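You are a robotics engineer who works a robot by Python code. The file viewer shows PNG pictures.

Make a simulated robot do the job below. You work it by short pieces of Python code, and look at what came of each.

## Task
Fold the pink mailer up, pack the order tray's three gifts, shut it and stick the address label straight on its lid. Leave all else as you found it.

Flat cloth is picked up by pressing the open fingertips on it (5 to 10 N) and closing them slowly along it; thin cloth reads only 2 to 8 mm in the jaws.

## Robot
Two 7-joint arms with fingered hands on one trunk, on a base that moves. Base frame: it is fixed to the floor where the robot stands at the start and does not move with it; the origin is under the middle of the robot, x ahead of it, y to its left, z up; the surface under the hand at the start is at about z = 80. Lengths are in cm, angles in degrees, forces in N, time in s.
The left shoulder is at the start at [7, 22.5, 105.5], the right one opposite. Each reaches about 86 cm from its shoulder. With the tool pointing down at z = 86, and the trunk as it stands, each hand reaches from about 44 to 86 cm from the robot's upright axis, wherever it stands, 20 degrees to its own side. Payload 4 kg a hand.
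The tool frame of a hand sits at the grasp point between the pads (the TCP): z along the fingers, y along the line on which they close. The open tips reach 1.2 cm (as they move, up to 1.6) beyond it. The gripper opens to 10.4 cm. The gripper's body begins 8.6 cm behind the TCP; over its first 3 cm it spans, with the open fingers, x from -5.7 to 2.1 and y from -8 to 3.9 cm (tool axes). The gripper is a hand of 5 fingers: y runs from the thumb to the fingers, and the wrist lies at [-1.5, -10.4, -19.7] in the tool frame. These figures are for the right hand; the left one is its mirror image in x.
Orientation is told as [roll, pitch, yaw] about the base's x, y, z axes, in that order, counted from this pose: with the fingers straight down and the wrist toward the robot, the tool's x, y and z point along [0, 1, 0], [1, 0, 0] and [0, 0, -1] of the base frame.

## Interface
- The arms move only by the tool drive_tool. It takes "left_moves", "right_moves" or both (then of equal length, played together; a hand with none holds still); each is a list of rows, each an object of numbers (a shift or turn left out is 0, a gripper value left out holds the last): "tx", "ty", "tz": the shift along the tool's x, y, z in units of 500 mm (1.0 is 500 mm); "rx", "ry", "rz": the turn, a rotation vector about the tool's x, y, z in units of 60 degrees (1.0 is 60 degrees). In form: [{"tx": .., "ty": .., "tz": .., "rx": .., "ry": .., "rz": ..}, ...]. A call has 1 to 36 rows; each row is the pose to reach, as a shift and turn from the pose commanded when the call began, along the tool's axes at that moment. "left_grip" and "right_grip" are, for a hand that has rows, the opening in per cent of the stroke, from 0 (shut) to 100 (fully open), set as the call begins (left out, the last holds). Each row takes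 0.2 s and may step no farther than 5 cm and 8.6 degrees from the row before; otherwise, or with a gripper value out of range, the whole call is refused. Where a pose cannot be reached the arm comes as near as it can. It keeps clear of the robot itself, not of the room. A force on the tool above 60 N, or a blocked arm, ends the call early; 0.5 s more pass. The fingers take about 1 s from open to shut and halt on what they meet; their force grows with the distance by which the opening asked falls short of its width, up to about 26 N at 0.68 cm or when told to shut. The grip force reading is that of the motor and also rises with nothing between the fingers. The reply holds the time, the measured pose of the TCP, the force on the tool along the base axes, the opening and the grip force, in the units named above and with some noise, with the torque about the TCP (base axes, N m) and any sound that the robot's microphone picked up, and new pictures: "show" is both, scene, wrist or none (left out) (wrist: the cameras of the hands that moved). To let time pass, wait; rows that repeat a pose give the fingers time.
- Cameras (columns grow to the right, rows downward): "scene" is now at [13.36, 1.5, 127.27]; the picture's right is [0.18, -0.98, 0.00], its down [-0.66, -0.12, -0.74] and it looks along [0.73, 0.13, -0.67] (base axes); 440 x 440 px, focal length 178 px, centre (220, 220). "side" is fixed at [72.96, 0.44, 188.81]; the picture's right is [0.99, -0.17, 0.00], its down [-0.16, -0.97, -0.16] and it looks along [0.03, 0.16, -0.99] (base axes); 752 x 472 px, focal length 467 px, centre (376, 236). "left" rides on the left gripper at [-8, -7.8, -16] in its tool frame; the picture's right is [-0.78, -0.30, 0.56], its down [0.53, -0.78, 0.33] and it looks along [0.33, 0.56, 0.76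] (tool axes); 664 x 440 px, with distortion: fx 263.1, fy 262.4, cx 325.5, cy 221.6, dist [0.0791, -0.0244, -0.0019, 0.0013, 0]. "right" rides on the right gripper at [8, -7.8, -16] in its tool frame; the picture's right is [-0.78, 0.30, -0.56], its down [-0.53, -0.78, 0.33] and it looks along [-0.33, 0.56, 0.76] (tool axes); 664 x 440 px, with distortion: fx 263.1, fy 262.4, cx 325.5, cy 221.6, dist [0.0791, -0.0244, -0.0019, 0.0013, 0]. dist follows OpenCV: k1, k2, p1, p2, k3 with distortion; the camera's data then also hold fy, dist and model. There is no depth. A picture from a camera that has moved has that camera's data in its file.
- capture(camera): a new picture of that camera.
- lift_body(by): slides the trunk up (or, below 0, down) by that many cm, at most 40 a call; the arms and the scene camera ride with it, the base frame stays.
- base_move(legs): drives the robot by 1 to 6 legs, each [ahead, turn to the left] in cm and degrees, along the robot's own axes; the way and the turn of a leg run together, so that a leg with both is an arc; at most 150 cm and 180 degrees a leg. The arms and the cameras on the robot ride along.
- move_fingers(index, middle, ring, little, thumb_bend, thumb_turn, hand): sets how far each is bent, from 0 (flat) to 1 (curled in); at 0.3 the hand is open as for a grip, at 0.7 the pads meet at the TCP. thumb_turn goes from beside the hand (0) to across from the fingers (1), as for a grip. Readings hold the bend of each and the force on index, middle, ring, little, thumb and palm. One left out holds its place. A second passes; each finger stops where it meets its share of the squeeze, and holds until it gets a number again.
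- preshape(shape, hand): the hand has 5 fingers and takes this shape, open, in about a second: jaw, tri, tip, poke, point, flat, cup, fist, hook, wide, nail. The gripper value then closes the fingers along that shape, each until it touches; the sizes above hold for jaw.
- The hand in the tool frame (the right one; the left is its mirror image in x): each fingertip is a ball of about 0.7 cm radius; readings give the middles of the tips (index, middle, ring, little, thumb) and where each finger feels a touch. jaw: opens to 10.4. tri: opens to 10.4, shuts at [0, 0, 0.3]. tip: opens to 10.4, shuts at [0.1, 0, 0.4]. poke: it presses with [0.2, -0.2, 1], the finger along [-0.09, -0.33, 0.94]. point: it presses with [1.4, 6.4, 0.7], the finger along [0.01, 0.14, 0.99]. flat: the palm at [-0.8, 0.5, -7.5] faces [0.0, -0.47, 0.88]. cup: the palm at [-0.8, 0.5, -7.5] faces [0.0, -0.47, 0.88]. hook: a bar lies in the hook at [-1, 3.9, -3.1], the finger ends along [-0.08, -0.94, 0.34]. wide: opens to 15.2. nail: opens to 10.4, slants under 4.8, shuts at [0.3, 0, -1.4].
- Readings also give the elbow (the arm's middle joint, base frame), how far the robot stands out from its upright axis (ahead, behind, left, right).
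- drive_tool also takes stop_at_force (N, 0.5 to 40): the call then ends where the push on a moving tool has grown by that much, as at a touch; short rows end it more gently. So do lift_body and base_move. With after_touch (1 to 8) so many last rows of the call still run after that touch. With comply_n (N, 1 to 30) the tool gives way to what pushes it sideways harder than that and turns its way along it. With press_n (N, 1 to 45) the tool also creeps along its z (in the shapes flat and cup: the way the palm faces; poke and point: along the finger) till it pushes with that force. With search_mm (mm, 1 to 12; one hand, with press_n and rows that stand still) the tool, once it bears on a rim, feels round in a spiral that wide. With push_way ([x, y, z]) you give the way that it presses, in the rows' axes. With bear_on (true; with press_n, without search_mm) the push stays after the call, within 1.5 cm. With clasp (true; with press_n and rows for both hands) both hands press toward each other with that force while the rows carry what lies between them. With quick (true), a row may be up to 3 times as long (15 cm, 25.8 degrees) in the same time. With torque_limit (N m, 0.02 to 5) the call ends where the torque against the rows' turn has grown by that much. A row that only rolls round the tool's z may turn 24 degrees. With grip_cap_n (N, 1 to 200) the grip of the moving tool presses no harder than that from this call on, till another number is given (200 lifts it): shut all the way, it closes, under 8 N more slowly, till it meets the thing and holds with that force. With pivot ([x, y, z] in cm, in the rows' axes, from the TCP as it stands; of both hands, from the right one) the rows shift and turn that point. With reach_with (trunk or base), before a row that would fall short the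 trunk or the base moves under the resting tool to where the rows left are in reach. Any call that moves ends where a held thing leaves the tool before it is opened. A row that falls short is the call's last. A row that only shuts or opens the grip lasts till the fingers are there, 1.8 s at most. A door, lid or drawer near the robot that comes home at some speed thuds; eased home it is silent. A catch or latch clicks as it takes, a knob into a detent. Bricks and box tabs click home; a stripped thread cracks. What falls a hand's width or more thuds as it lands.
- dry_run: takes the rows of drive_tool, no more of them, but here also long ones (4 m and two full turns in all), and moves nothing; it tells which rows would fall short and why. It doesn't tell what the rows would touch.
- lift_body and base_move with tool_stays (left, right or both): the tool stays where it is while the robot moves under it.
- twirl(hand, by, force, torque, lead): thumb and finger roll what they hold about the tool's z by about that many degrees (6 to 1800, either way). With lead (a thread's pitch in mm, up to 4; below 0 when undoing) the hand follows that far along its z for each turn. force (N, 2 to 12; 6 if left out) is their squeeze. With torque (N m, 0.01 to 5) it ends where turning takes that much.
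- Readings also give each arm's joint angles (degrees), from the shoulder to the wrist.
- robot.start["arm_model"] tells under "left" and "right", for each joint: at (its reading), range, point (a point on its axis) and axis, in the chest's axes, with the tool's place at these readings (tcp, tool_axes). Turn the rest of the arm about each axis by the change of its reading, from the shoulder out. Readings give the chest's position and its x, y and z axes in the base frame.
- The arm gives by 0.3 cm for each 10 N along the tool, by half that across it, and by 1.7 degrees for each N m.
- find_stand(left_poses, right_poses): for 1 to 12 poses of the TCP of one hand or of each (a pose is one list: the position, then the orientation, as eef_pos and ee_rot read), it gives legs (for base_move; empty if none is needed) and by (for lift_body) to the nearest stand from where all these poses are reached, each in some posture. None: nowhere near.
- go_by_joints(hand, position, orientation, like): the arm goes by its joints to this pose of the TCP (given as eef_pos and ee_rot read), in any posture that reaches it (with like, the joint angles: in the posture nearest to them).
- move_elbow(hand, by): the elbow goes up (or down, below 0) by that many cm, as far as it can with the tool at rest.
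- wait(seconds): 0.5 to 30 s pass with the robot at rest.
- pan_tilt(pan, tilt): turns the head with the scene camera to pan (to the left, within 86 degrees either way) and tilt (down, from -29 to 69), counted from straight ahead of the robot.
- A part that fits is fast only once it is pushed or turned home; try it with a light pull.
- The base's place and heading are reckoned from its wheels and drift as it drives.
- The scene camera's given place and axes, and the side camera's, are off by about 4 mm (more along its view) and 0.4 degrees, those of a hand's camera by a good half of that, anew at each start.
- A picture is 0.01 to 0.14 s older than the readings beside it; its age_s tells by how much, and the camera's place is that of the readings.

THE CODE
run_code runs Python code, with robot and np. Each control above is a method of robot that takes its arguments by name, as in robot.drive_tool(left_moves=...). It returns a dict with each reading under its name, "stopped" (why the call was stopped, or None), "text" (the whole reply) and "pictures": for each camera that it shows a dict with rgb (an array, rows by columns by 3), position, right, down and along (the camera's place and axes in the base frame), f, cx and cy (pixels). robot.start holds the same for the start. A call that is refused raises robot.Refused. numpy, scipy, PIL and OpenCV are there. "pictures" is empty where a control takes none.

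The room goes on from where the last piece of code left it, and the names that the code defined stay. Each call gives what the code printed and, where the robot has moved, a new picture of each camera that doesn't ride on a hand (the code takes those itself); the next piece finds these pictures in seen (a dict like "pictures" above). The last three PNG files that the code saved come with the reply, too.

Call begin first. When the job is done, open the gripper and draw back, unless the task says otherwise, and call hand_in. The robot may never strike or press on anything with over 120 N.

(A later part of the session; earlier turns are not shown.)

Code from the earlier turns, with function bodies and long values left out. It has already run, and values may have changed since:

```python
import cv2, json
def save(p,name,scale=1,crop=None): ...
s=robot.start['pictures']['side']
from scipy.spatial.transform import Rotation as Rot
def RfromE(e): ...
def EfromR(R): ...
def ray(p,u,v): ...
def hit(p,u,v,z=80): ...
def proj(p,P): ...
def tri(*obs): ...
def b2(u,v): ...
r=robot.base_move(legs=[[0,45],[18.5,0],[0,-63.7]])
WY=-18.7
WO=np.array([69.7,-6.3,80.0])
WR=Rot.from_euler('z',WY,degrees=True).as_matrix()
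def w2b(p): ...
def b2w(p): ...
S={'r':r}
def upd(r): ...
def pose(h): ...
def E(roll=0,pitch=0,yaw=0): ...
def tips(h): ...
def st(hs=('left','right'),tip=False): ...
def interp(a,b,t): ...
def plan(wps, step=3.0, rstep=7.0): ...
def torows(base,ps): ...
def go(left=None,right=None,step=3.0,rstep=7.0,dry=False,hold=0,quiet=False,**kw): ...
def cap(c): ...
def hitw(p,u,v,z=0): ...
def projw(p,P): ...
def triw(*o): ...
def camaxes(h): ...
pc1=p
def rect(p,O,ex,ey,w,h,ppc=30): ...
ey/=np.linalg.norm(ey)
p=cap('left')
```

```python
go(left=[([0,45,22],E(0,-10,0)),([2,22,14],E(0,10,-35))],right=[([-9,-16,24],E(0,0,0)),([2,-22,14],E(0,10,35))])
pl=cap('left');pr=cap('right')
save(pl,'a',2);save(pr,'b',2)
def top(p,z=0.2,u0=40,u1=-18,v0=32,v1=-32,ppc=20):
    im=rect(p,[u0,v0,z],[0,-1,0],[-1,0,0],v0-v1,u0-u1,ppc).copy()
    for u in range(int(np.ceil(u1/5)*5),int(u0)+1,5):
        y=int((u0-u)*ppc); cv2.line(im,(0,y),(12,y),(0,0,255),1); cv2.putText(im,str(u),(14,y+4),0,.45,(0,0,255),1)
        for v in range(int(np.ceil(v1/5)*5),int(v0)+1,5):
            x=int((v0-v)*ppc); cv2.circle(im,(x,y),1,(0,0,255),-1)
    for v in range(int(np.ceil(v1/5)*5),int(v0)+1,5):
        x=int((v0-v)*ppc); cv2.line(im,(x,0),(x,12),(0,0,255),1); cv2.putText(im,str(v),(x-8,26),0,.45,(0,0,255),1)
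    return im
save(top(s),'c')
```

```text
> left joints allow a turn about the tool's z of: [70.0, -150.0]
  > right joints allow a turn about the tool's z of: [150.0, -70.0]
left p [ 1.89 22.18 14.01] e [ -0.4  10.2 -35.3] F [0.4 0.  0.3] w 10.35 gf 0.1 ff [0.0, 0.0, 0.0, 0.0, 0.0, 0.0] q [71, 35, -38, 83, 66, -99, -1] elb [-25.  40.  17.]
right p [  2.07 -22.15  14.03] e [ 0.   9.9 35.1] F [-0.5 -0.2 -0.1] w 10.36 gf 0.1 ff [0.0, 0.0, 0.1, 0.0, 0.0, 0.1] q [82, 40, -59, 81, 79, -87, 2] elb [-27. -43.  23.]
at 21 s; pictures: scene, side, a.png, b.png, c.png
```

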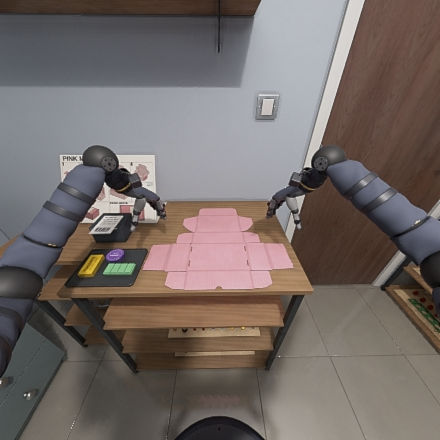

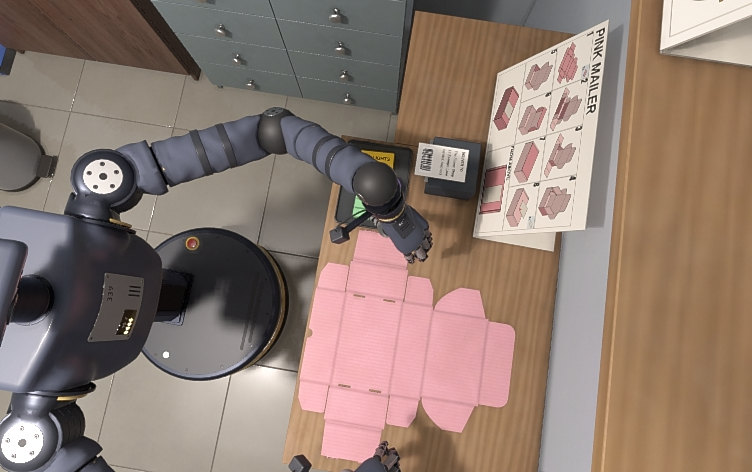

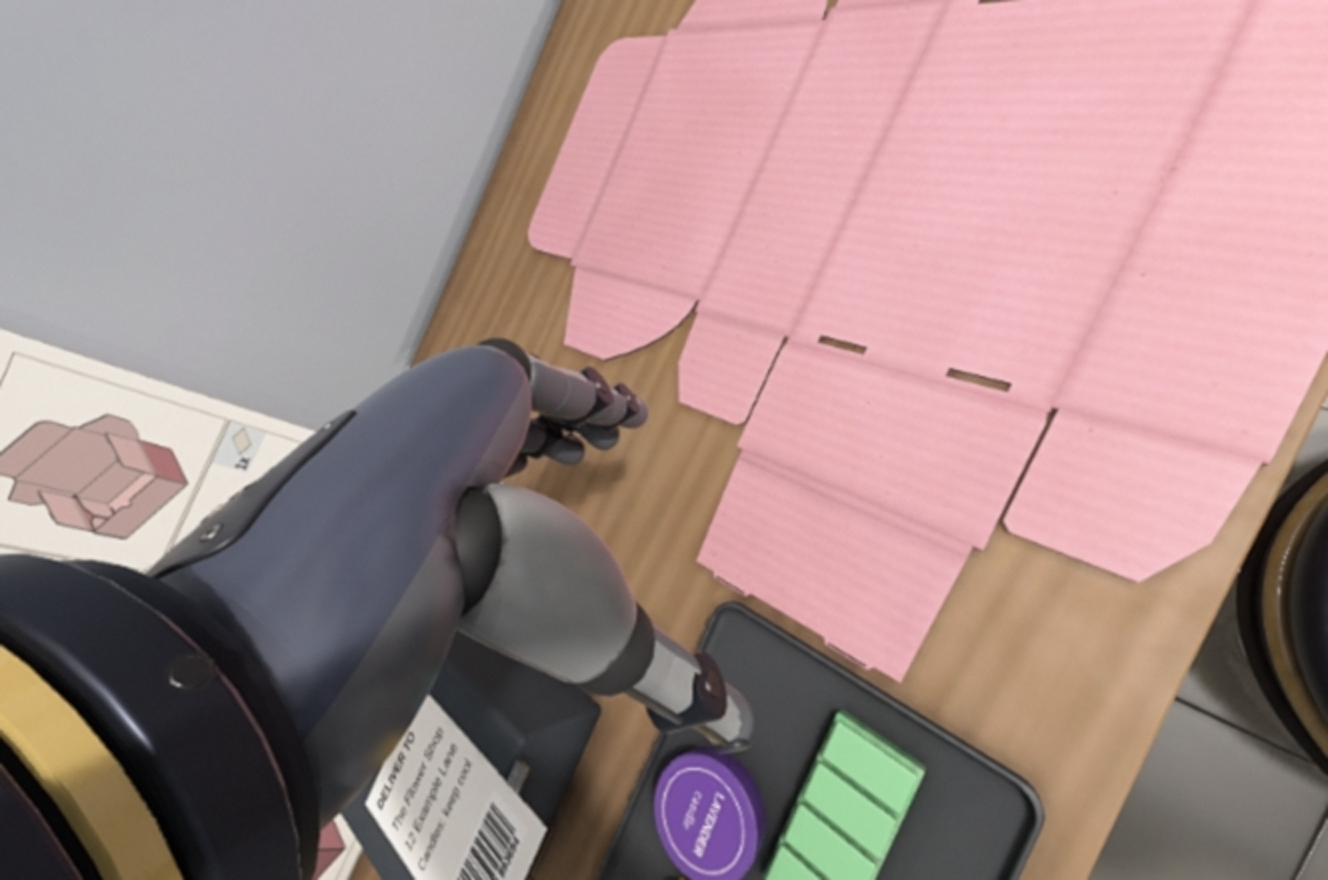

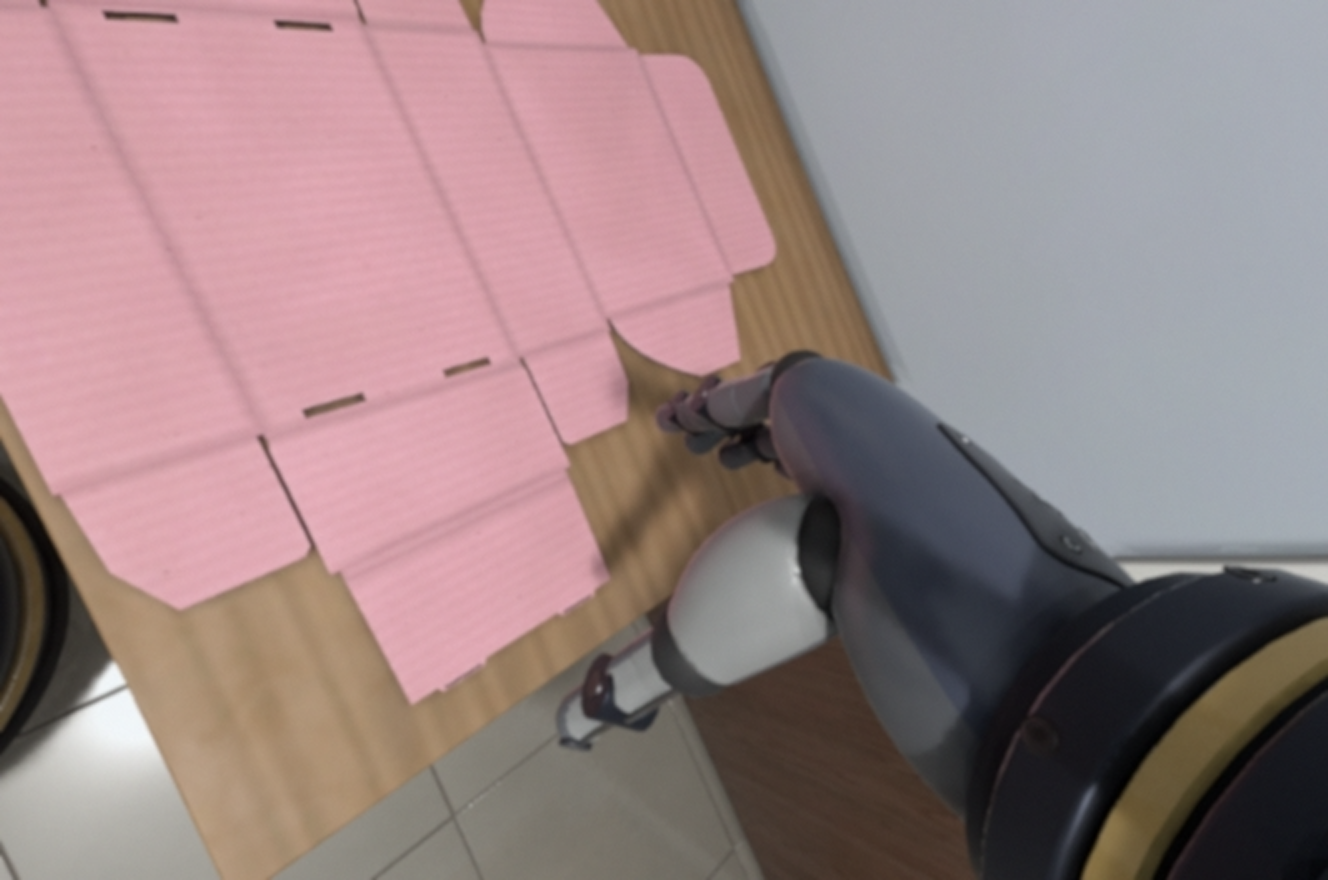

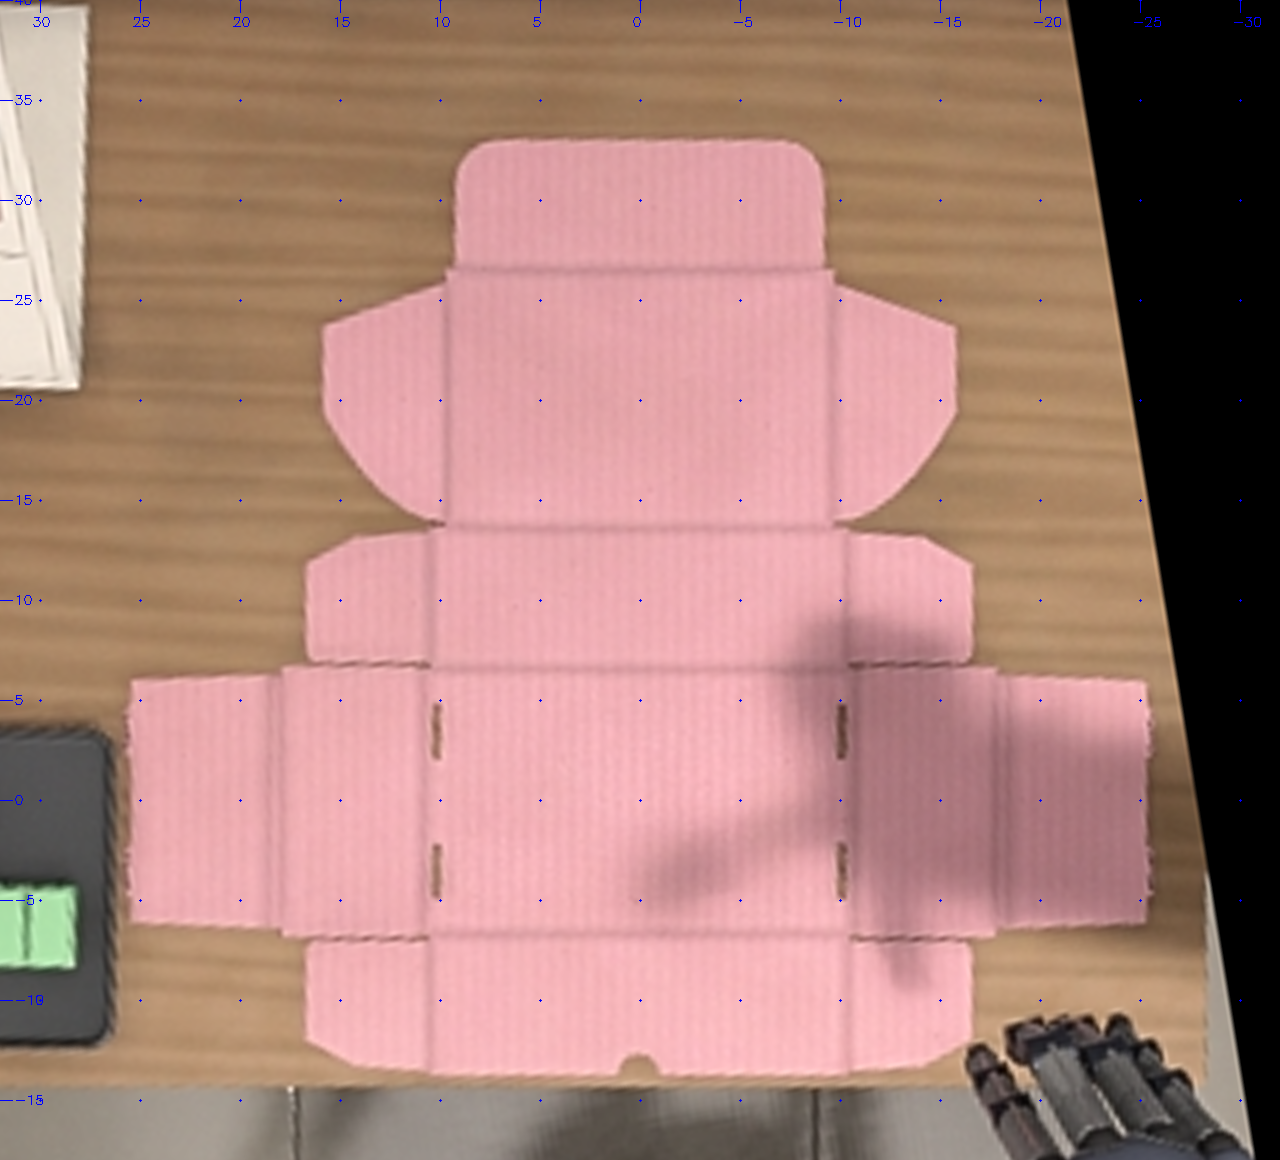

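```python
go(left=([-12,22,22],E(0,-20,-50)),right=([-8,-6,25],E(0,0,0)))
def fing(h,i=None,m=None,r=None,l=None,tb=None,tt=None):
    kw={k:v for k,v in dict(index=i,middle=m,ring=r,little=l,thumb_bend=tb,thumb_turn=tt).items() if v is not None}
    return upd(robot.move_fingers(hand=h,**kw))
def shape(h,sh): return upd(robot.preshape(shape=sh,hand=h))
ims=[]
def rec(n):
    r=S['r']; print(n,r['right_bend'],r['right_fingertips'])
    im=cap('left')['rgb'].copy(); cv2.putText(im,n,(10,420),0,1,(255,255,0),2); ims.append(im)
for sh in ['poke','point','flat','hook','nail','wide']:
    shape('right',sh); rec(sh)
save(np.vstack([np.hstack(ims[i:i+2]) for i in (0,2,4)]),'a')
```

```text
> left joints allow a turn about the tool's z of: [180.0, -160.0]
  > right joints allow a turn about the tool's z of: [120.0, -150.0]
left p [-12.24  22.16  21.84] e [  0.3 -19.7 -50.3] F [0.2 0.2 0.1] w 10.35 gf 0.1 ff [0.1, 0.0, 0.0, 0.0, 0.0, 0.0] q [45, 55, -6, 121, 91, -83, -2] elb [-37.  50.  14.]
right p [-8.   -5.94 24.98] e [0.  0.3 0.1] F [-0.4 -0.   1. ] w 10.36 gf 0.1 ff [0.0, 0.0, 0.1, 0.1, 0.0, 0.0] q [104, 26, -71, 105, 72, -102, 73] elb [-23. -36.  33.]
poke [0.69, 0.9, 0.93, 0.93, 1.0, 0.94] [[0.22, 0.39, 0.4], [-0.91, -0.39, -4.18], [-2.54, -0.73, -5.25], [-3.81, -0.85, -5.52], [1.12, 0.09, -3.56]]
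point [0.25, 0.99, 0.96, 0.96, 1.0, 0.61] [[1.52, 6.76, -0.23], [-1.02, -0.81, -5.49], [-2.53, -1.08, -5.75], [-3.77, -1.04, -6.17], [1.83, 3.34, -2.77]]
flat [0.02, 0.05, 0.08, 0.14, 0.33, 0.1] [[1.18, 9.26, -2.07], [-1.09, 9.88, -1.21], [-3.23, 8.92, -1.47], [-5.63, 6.76, -2.88], [4.13, 5.63, -4.82]]
hook [0.56, 0.48, 0.54, 0.61, 0.78, 0.14] [[0.83, 3.53, -1.52], [-1.11, 4.0, -0.77], [-2.76, 3.39, -1.47], [-4.8, 2.62, -2.87], [4.82, 4.96, -4.16]]
nail [0.32, 0.9, 0.93, 0.94, 0.18, 0.91] [[0.0, 5.59, 0.3], [-0.95, -0.3, -4.32], [-2.44, -0.7, -5.23], [-3.68, -0.82, -5.81], [0.52, -5.56, 0.27]]
wide [0.15, 0.2, 0.2, 0.15, 0.0, 1.0] [[0.59, 8.26, -1.46], [-1.14, 7.62, -0.87], [-3.06, 7.5, -1.21], [-4.6, 6.86, -2.9], [-0.03, -8.33, -1.5]]
at 31 s; pictures: scene, side, a.png
```

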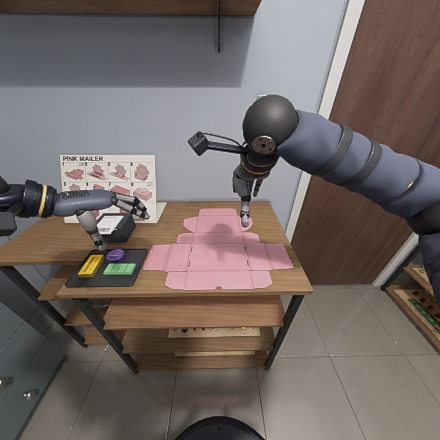

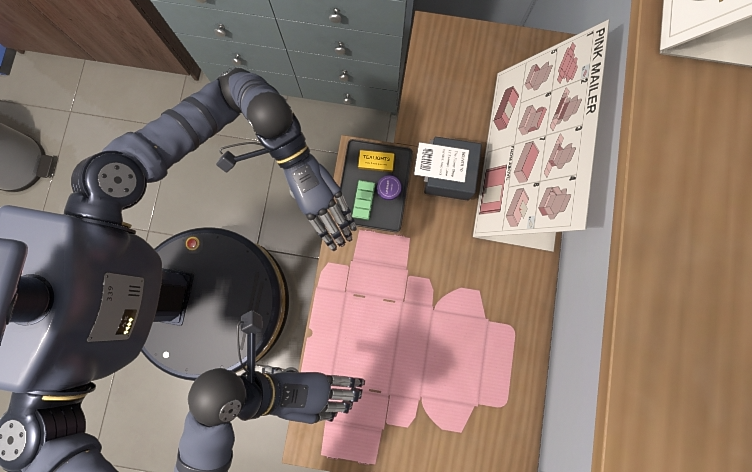

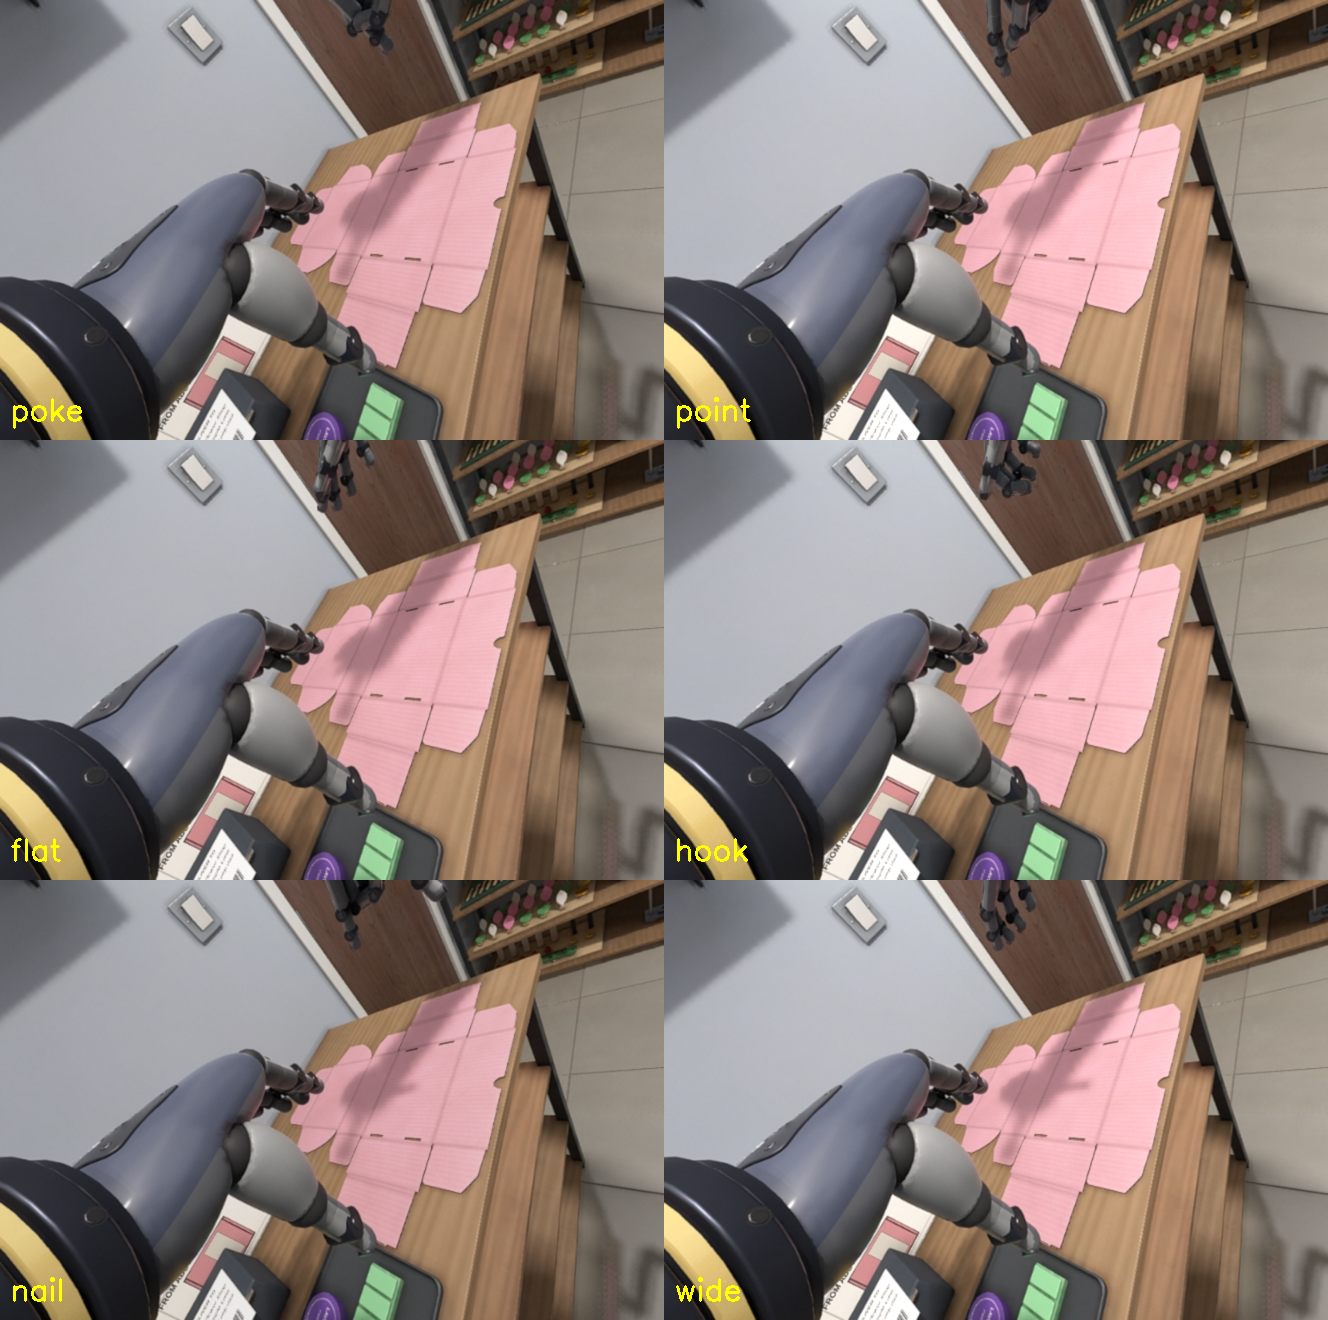

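```python
go(left=([-3,14,20],E(0,-25,-75)),right=([-3,-10,12],E(0,0,0)))
ims=[]
def rec(n):
    r=S['r']; print(n,r['right_bend'],r['right_fingertips'])
    im=cap('left')['rgb'][0:260,230:560].copy(); im=cv2.resize(im,None,fx=1.6,fy=1.6,interpolation=cv2.INTER_CUBIC); cv2.putText(im,n,(10,400),0,1,(255,255,0),2); ims.append(im)
for sh in ['poke','point','flat','nail','jaw']:
    shape('right',sh); rec(sh)
fing('right',0,1,1,1,1,0.9); rec('idx0')
fing('right',0,0,0,0,0,0); rec('all0')
fing('right',0.5,0.5,0.5,0.5,0,1); rec('.5')
shape('right','nail'); go(right=(None,None),right_grip=35,hold=3,quiet=True); rec('nail35')
save(np.vstack([np.hstack(ims[i:i+3]) for i in (0,3,6)]),'a')
```

```text
> left joints allow a turn about the tool's z of: [130.0, -230.0]
  > right joints allow a turn about the tool's z of: [140.0, -200.0]
left p [-2.94 13.92 20.09] e [  0.1 -25.2 -75.1] F [ 0.3 -0.4  0.4] w 10.35 gf 0.0 ff [0.0, 0.0, 0.0, 0.0, 0.0, 0.0] q [58, 34, -20, 92, 96, -85, -33] elb [-28.  40.  12.]
right p [-3.06 -9.99 12.07] e [-0.1  0.   0.1] F [0.9 0.6 0.9] w 15.16 gf 0.0 ff [0.1, 0.1, 0.0, 0.0, 0.0, 0.0] q [90, 34, -79, 107, 59, -88, 70] elb [-25. -40.  26.]
poke [0.69, 0.91, 0.93, 0.92, 1.0, 0.94] [[0.21, 0.48, 0.39], [-0.84, -0.4, -4.51], [-2.49, -0.68, -5.17], [-3.84, -0.79, -5.62], [1.06, 0.06, -3.71]]
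point [0.28, 0.96, 0.96, 0.96, 1.0, 0.6] [[1.31, 6.01, 0.24], [-1.01, -0.85, -5.18], [-2.54, -0.99, -5.74], [-3.74, -1.05, -6.23], [1.79, 3.23, -2.62]]
flat [0.02, 0.03, 0.08, 0.13, 0.33, 0.09] [[1.08, 9.27, -2.03], [-1.06, 10.33, -1.6], [-3.16, 8.91, -1.57], [-5.65, 6.76, -2.93], [4.15, 5.59, -4.88]]
nail [0.3, 0.9, 0.93, 0.92, 0.34, 0.9] [[0.01, 5.97, 0.27], [-0.9, -0.43, -4.23], [-2.52, -0.61, -5.15], [-3.75, -0.91, -5.48], [0.78, -5.28, 0.42]]
jaw [0.31, 0.34, 0.35, 0.39, 0.3, 0.97] [[0.62, 5.73, 0.26], [-1.06, 5.41, 0.41], [-2.74, 5.21, 0.16], [-4.35, 4.92, -1.44], [0.02, -5.94, 0.2]]
idx0 [0.23, 0.73, 0.72, 0.7, 0.95, 0.98] [[0.96, 6.75, -0.15], [-1.07, 0.81, -0.64], [-2.62, 0.56, -0.59], [-4.03, 0.69, -1.04], [1.55, 3.32, -3.23]]
all0 [0.1, 0.36, 0.38, 0.53, 0.21, 0.44] [[1.01, 8.35, -1.25], [-1.13, 5.15, 0.54], [-2.94, 4.89, 0.05], [-4.0, 2.71, -0.89], [8.13, -5.91, -3.19]]
.5 [0.37, 0.5, 0.5, 0.49, 0.1, 0.79] [[0.75, 4.72, 0.59], [-1.11, 3.29, 0.37], [-2.66, 3.41, 0.04], [-4.22, 3.44, -1.05], [2.98, -7.57, -0.91]]
nail35 [0.66, 0.93, 0.95, 0.96, 0.46, 1.0] [[0.14, 2.67, -1.48], [-0.82, -0.32, -4.7], [-2.49, -0.68, -5.53], [-3.72, -0.78, -6.19], [0.15, -2.59, -1.52]]
at 45 s; pictures: scene, side, a.png
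```

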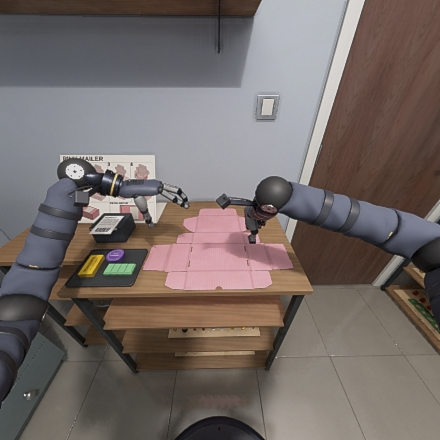

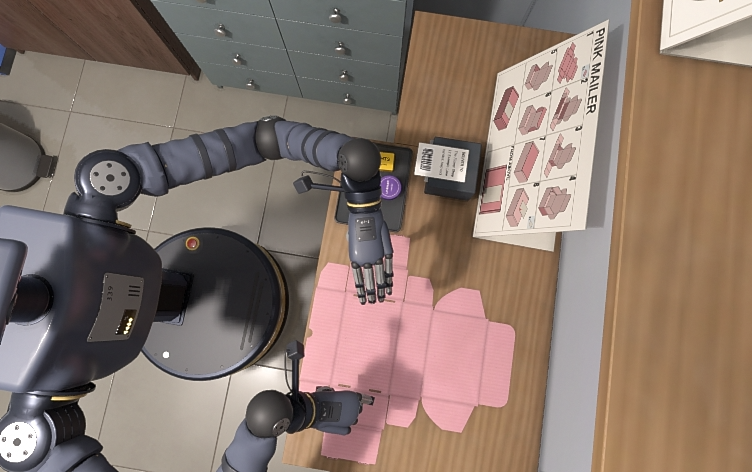

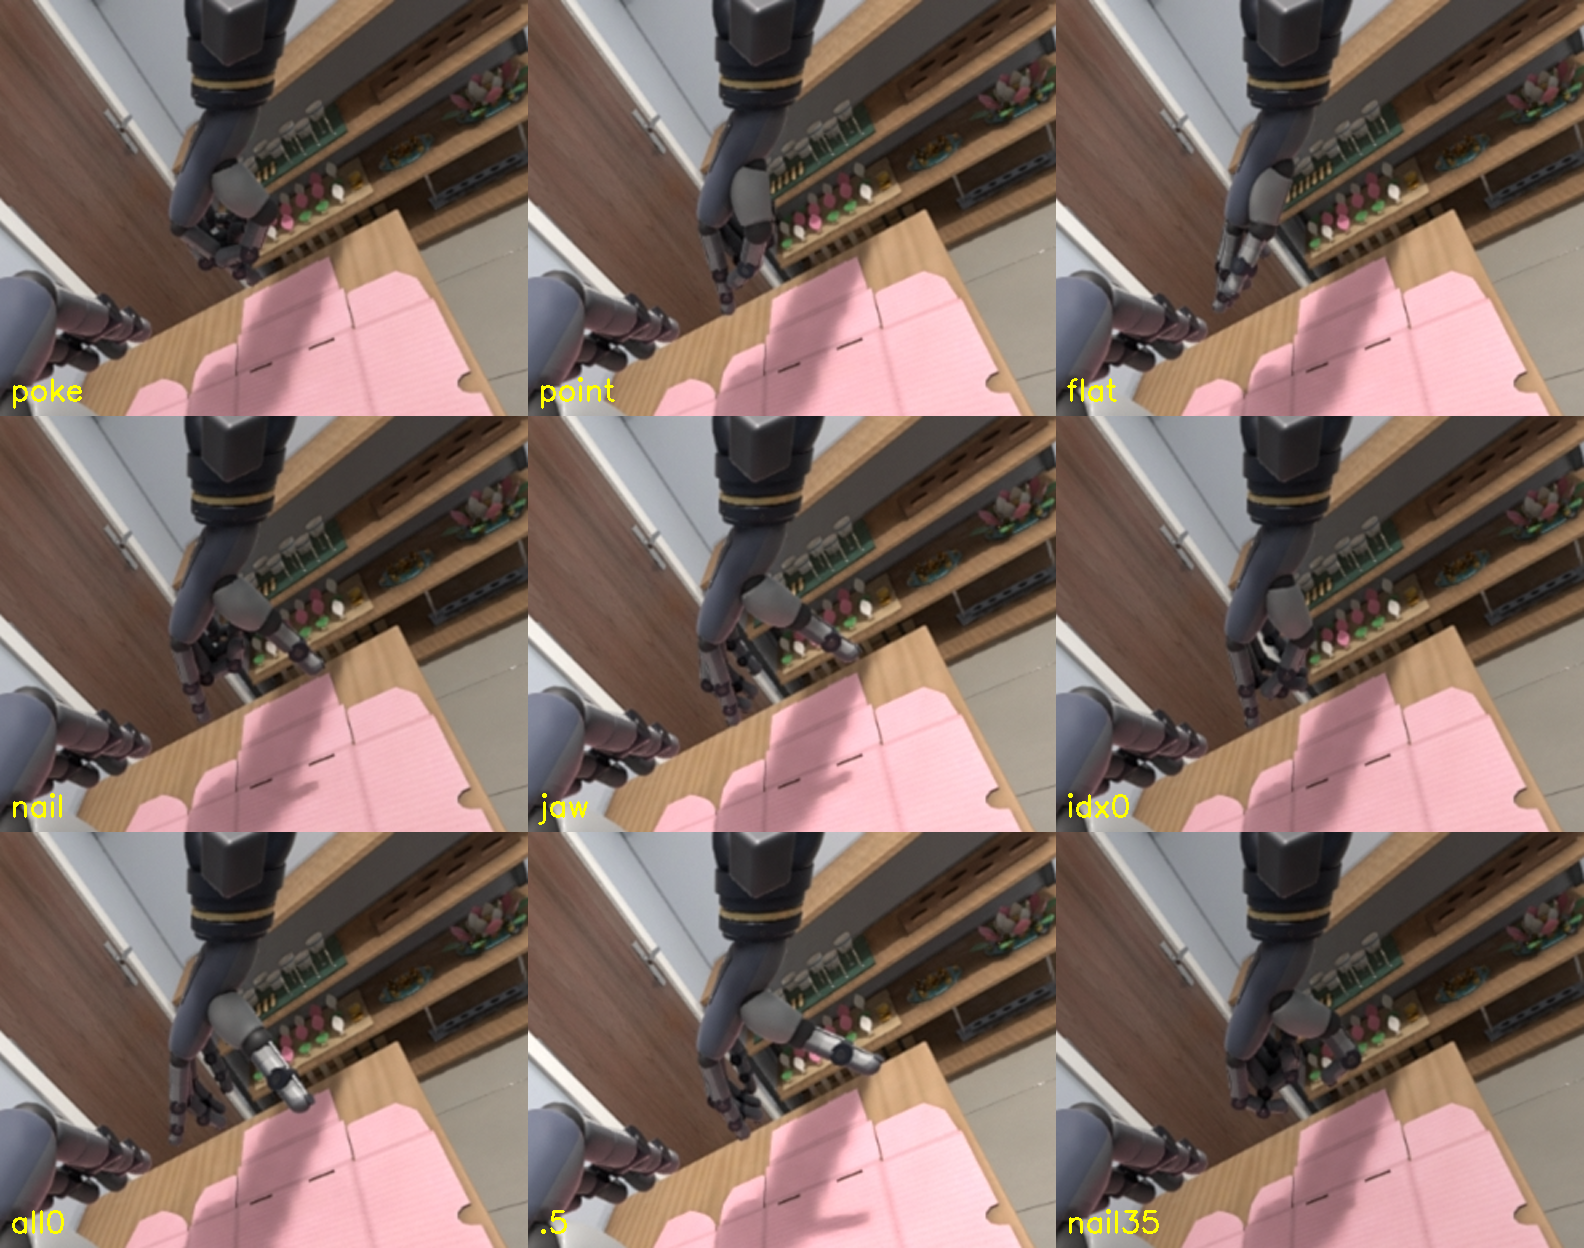

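```python
def wait(t=1.0): return upd(robot.wait(seconds=t))
ims=[]
shape('right','flat'); wait(1)
TAB={}
for b,tb,tt in [(0,0,0),(0.15,0.3,0),(0.3,0.6,0),(0.45,1,0),(0.6,0,0.5),(0.7,0,1),(0.85,0.15,1),(1,0.3,0.5)]:
    fing('right',b,b,b,b,tb,tt); wait(1.5); rec(f'{b},{tb},{tt}'); TAB[(b,tb,tt)]=S['r']['right_fingertips']
fing('right',0,1,1,1,0.3,0.5); wait(2); fing('right',0,1,1,1,1,0.9); wait(2); rec('idx0')
save(np.vstack([np.hstack(ims[i:i+3]) for i in (0,3,6)]),'a')
```

```text
0,0,0 [0.0, 0.0, 0.0, 0.0, 0.0, 0.0] [[1.18, 9.55, -2.53], [-1.14, 10.66, -2.02], [-3.27, 9.79, -2.36], [-5.5, 7.52, -3.57], [10.74, -4.57, -8.94]]
0.15,0.3,0 [0.15, 0.15, 0.15, 0.15, 0.34, 0.03] [[0.85, 8.0, -0.88], [-1.06, 8.35, -0.34], [-2.93, 7.94, -0.89], [-5.14, 6.61, -2.5], [10.79, -2.83, -7.99]]
0.3,0.6,0 [0.3, 0.3, 0.3, 0.31, 0.39, 0.09] [[0.51, 5.81, 0.26], [-1.14, 5.85, 0.46], [-2.72, 5.98, -0.03], [-4.78, 5.54, -1.75], [9.64, 0.68, -7.13]]
0.45,1,0 [0.45, 0.44, 0.45, 0.45, 0.99, 0.26] [[0.6, 3.97, 0.38], [-1.09, 3.97, 0.4], [-2.75, 3.96, 0.01], [-4.81, 4.0, -1.06], [3.75, 4.11, -4.87]]
0.6,0,0.5 [0.6, 0.6, 0.6, 0.46, 0.0, 0.53] [[0.59, 1.96, 0.4], [-1.01, 1.99, 0.36], [-2.86, 2.12, -0.02], [-5.26, 3.58, -1.01], [7.09, -7.42, -3.25]]
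0.7,0,1 [0.69, 0.7, 0.7, 0.54, 0.11, 0.96] [[0.59, 0.73, 0.36], [-1.08, 0.86, 0.38], [-2.67, 0.76, -0.04], [-5.8, 1.93, -0.92], [0.26, -7.39, -0.44]]
0.85,0.15,1 [0.83, 0.85, 0.85, 0.85, 0.18, 0.97] [[0.41, -1.61, -2.25], [-0.99, -1.23, -2.64], [-2.41, -1.55, -3.15], [-3.73, -1.61, -3.72], [0.13, -7.1, -0.32]]
1,0.3,0.5 [1.0, 1.0, 1.0, 1.0, 0.35, 0.5] [[0.57, -0.64, -5.84], [-1.0, -0.75, -5.7], [-2.52, -0.91, -6.29], [-4.09, -1.04, -6.78], [7.14, -5.47, -2.11]]
idx0 [0.0, 1.0, 1.0, 1.0, 1.0, 0.89] [[1.16, 9.57, -2.41], [-1.0, -0.75, -5.7], [-2.52, -0.91, -6.29], [-3.89, -1.11, -6.71], [1.48, 3.63, -3.37]]
at 76 s; pictures: scene, side, a.png
```

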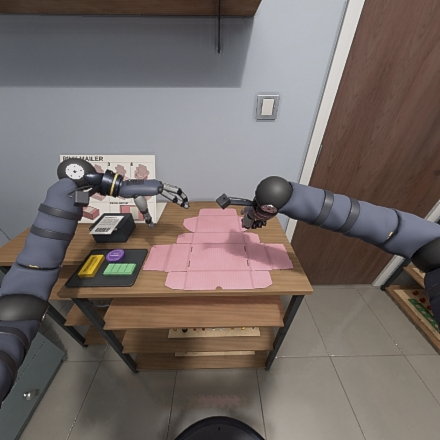

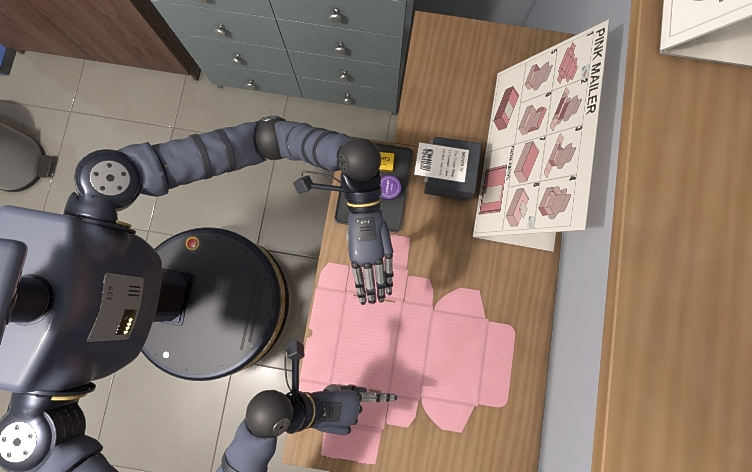

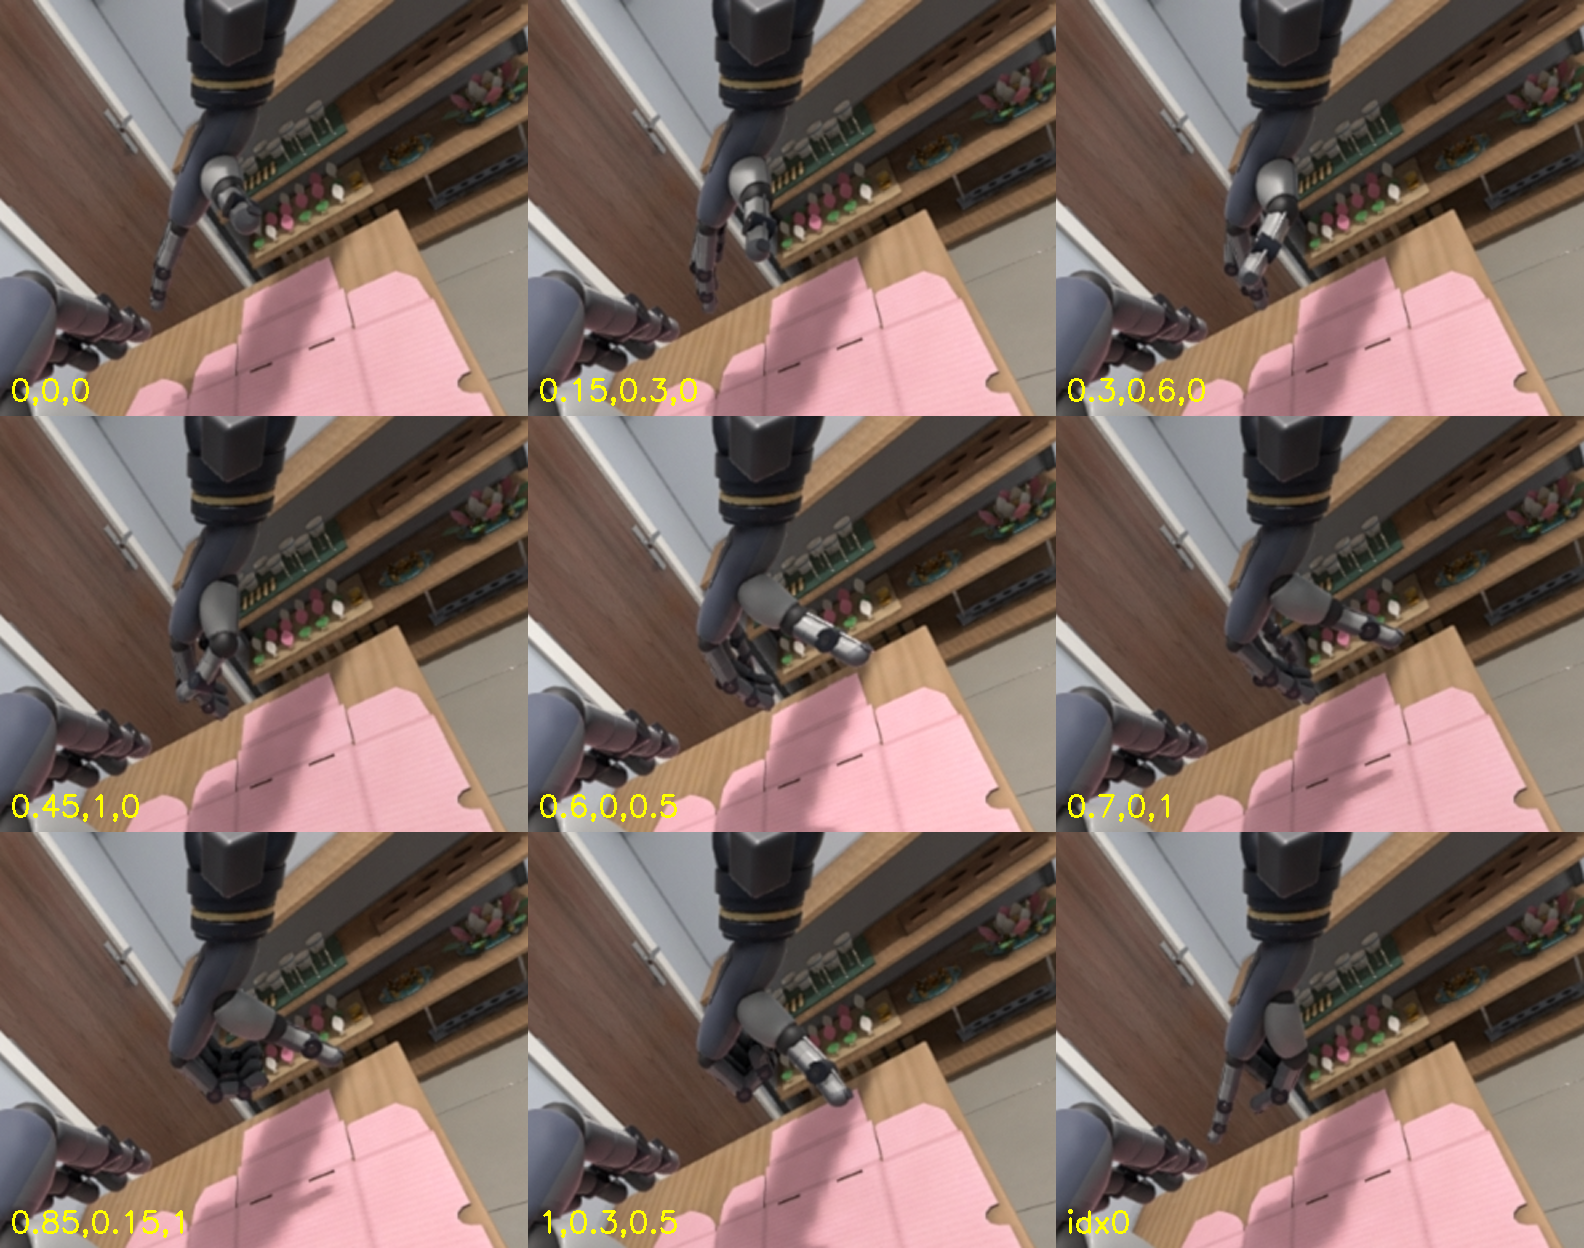

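```python
shape('left','point'); fing('left',0.05,1,1,1,1,0.9); wait(2)
upd(robot.lift_body(by=15)); st(tip=True)
def unit(v): v=np.array(v,float); return v/np.linalg.norm(v)
def tipv(h,i=0): return np.array(S['r'][h+'_fingertips'][i])
def at(v,P,R): return (np.array(P,float)-R@np.array(v,float),R)
def T(h,P,R,i=0): return at(tipv(h,i),P,R)
for e in [(0,30,-45),(0,45,-45),(0,55,-45),(0,45,-90),(0,45,0)]:
    print(e); go(left=T('left',[0,3,1],E(*e)),dry=True)
```

```text
left p [-2.8  13.78 34.83] e [  0.1 -25.3 -74.9] F [-0.6 -0.5  0.4] w 4.24 gf 0.1 ff [0.0, 0.1, 0.0, 0.0, 0.0, 0.0] q [58, 34, -20, 92, 96, -85, -33] elb [-28.  40.  27.]
   tips [[-1.88, 6.35, 40.51], [-2.63, 17.03, 39.67], [-1.36, 17.77, 40.01], [-0.14, 18.45, 40.42], [-3.75, 11.61, 39.45]] bend [0.05, 1.0, 1.0, 1.0, 1.0, 0.89]
right p [-3.01 -9.95 26.99] e [-0.1  0.   0.1] F [-0.5  0.  -0.1] w 4.71 gf 0.0 ff [0.0, 0.0, 0.0, 0.0, 0.1, 0.0] q [91, 34, -80, 108, 59, -88, 70] elb [-25. -40.  41.]
   tips [[6.72, -8.74, 29.5], [-3.76, -10.94, 32.69], [-3.91, -12.46, 33.28], [-4.11, -13.83, 33.71], [0.62, -8.46, 30.36]] bend [0.0, 1.0, 1.0, 1.0, 1.0, 0.89]
(0, 30, -45)
every row is in reach
left fingertips at the last pose, as now bent (base frame): [[70.6, -3.4, 81.1], [69.5, 3.4, 89.3], [70.9, 4.0, 89.9], [72.2, 4.5, 90.3], [68.4, 0.0, 85.2]]
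(0, 45, -45)
every row is in reach
left fingertips at the last pose, as now bent (base frame): [[70.6, -3.4, 81.2], [70.6, 1.4, 90.8], [72.0, 1.8, 91.3], [73.3, 2.1, 91.7], [68.9, -1.0, 86.1]]
(0, 55, -45)
every row is in reach
left fingertips at the last pose, as now bent (base frame): [[70.6, -3.4, 81.2], [71.3, -0.2, 91.4], [72.8, 0.2, 91.8], [74.1, 0.5, 92.2], [69.3, -1.8, 86.5]]
(0, 45, -90)
every row is in reach
left fingertips at the last pose, as now bent (base frame): [[70.6, -3.3, 81.2], [74.0, 0.0, 90.8], [75.3, -0.7, 91.3], [76.5, -1.4, 91.7], [71.1, -0.5, 86.1]]
(0, 45, 0)
every row is in reach
left fingertips at the last pose, as now bent (base frame): [[70.6, -3.4, 81.1], [67.2, -0.1, 90.8], [67.9, 1.3, 91.3], [68.6, 2.4, 91.7], [67.7, -2.9, 86.1]]
at 84 s; pictures: scene, side
```

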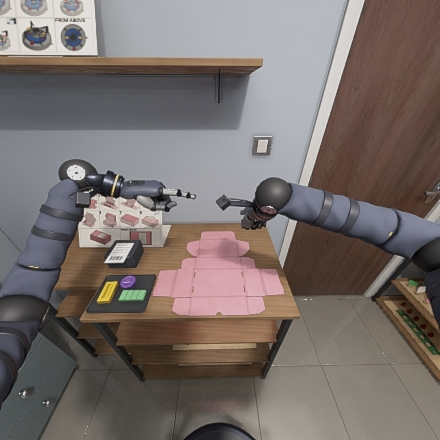

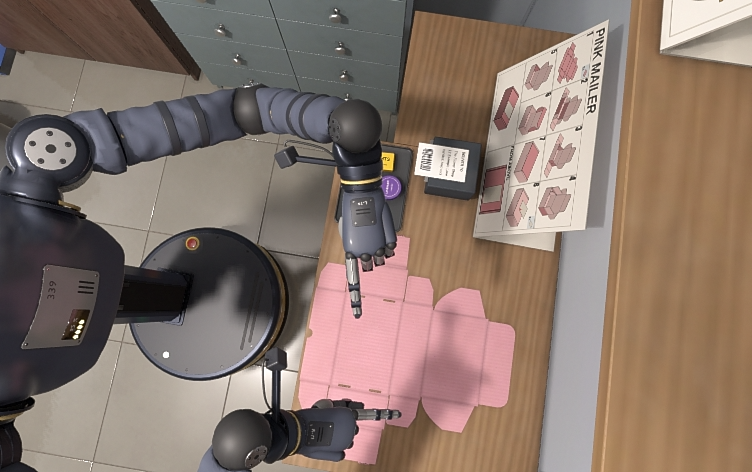

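```python
fing('right',0.05); 
upd(robot.pan_tilt(pan=0,tilt=45))
RL=E(0,35,-45); RR=E(0,35,45)
go(left=[T('left',[2,8,20],RL),T('left',[3,6,2.5],RL)],right=[T('right',[2,-8,20],RR),T('right',[3,-6,2.5],RR)])
def rel(h,d,R=None): return (pose(h)[0]+np.array(d,float),R)
go(left=rel('left',[0,0,-2.5]),step=0.15,stop_at_force=3); st('left',True)
go(right=rel('right',[0,0,-2.5]),step=0.15,stop_at_force=3); st('right',True)
wait(0.5); st(tip=True)
save(cap('left'),'a',1.5); save(cap('right'),'b',1.5)
```

```text
> left joints allow a turn about the tool's z of: [50.0, -120.0]
  > right joints allow a turn about the tool's z of: [120.0, -50.0]
left p [-2.48 12.9   6.22] e [  0.2  35.  -45.1] F [ 0.1 -0.7  0.6] w 4.24 gf 0.0 ff [0.1, 0.0, 0.0, 0.1, 0.0, 0.0] q [68, 22, -74, 69, 68, -87, 0] elb [-22.  33.  30.]
right p [ -2.26 -13.38   6.28] e [-0.2 34.8 44.8] F [0.3 0.2 0.2] w 4.28 gf 0.2 ff [0.1, 0.0, 0.1, 0.0, 0.0, 0.0] q [76, 21, -87, 67, 78, -80, 1] elb [-22. -33.  33.]
STOPPED: stopped in row 14 (left hand): the force on the tool changed by as much as was asked; the commanded pose now lies on the row's line, as far along as the tool got
  > left joints allow a turn about the tool's z of: [50.0, -120.0]
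  > stopped in row 14 (left hand): the force on the tool changed by as much as was asked; the commanded pose now lies on the row's line, as far along as the tool got
left p [-2.32 12.79  4.6 ] e [  0.1  34.7 -45.2] F [-1.1  0.5  0.7] w 4.24 gf 0.8 ff [1.0, 0.0, 0.0, 0.0, 0.0, 0.1] q [67, 22, -74, 68, 68, -86, -1] elb [-23.  32.  28.]
STOPPED: stopped in row 14 (left hand): the force on the tool changed by as much as was asked; the commanded pose now lies on the row's line, as far along as the tool got
  > left joints allow a turn about the tool's z of: [50.0, -120.0]
  > stopped in row 14 (left hand): the force on the tool changed by as much as was asked; the commanded pose now lies on the row's line, as far along as the tool got
left p [-2.32 12.79  4.6 ] e [  0.1  34.7 -45.2] F [-1.1  0.5  0.7] w 4.24 gf 0.8 ff [1.0, 0.0, 0.0, 0.0, 0.0, 0.1] q [67, 22, -74, 68, 68, -86, -1] elb [-23.  32.  28.]
   tips [[2.96, 6.02, 0.96], [0.26, 11.62, 9.7], [1.33, 12.55, 10.2], [2.43, 13.37, 10.7], [0.09, 8.25, 5.31]] bend [0.05, 1.0, 1.0, 1.0, 1.0, 0.89]
STOPPED: stopped in row 14 (right hand): the force on the tool changed by as much as was asked; the commanded pose now lies on the row's line, as far along as the tool got
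  > right joints allow a turn about the tool's z of: [120.0, -40.0]
  > stopped in row 14 (right hand): the force on the tool changed by as much as was asked; the commanded pose now lies on the row's line, as far along as the tool got
right p [ -2.15 -13.17   4.47] e [-0.1 34.7 44.8] F [-0.4 -0.3  0.3] w 4.3 gf 0.5 ff [0.5, 0.1, 0.0, 0.0, 0.0, 0.0] q [74, 20, -87, 65, 78, -79, 0] elb [-22. -32.  32.]
STOPPED: stopped in row 14 (right hand): the force on the tool changed by as much as was asked; the commanded pose now lies on the row's line, as far along as the tool got
  > right joints allow a turn about the tool's z of: [120.0, -40.0]
  > stopped in row 14 (right hand): the force on the tool changed by as much as was asked; the commanded pose now lies on the row's line, as far along as the tool got
right p [ -2.15 -13.17   4.47] e [-0.1 34.7 44.8] F [-0.4 -0.3  0.3] w 4.3 gf 0.5 ff [0.5, 0.1, 0.0, 0.0, 0.0, 0.0] q [74, 20, -87, 65, 78, -79, 0] elb [-22. -32.  32.]
   tips [[3.32, -6.33, 0.87], [0.41, -12.02, 9.58], [1.63, -12.96, 10.16], [2.65, -13.88, 10.62], [0.28, -8.67, 5.17]] bend [0.05, 1.0, 1.0, 1.0, 1.0, 0.89]
left p [-2.3  12.81  4.58] e [  0.2  35.  -45.1] F [-0.9  0.2 -0.8] w 4.7 gf 0.1 ff [0.1, 0.0, 0.0, 0.0, 0.0, 0.1] q [67, 21, -74, 68, 68, -86, -1] elb [-23.  32.  29.]
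   tips [[3.51, 5.36, 1.07], [0.3, 11.62, 9.67], [1.37, 12.55, 10.17], [2.47, 13.36, 10.67], [0.12, 8.27, 5.26]] bend [0.0, 1.0, 1.0, 1.0, 1.0, 0.89]
right p [ -2.08 -13.18   4.59] e [-0.3 34.6 44.6] F [ 0.8 -0.1  1.9] w 4.08 gf 0.7 ff [1.9, 0.1, 0.0, 0.0, 0.0, 0.1] q [74, 20, -87, 65, 78, -79, 0] elb [-22. -32.  32.]
   tips [[2.89, -6.75, 0.81], [0.47, -12.03, 9.71], [1.68, -12.97, 10.3], [2.69, -13.89, 10.76], [0.35, -8.68, 5.3]] bend [0.07, 1.0, 1.0, 1.0, 1.0, 0.89]
at 97 s; pictures: scene, side, a.png, b.png
```

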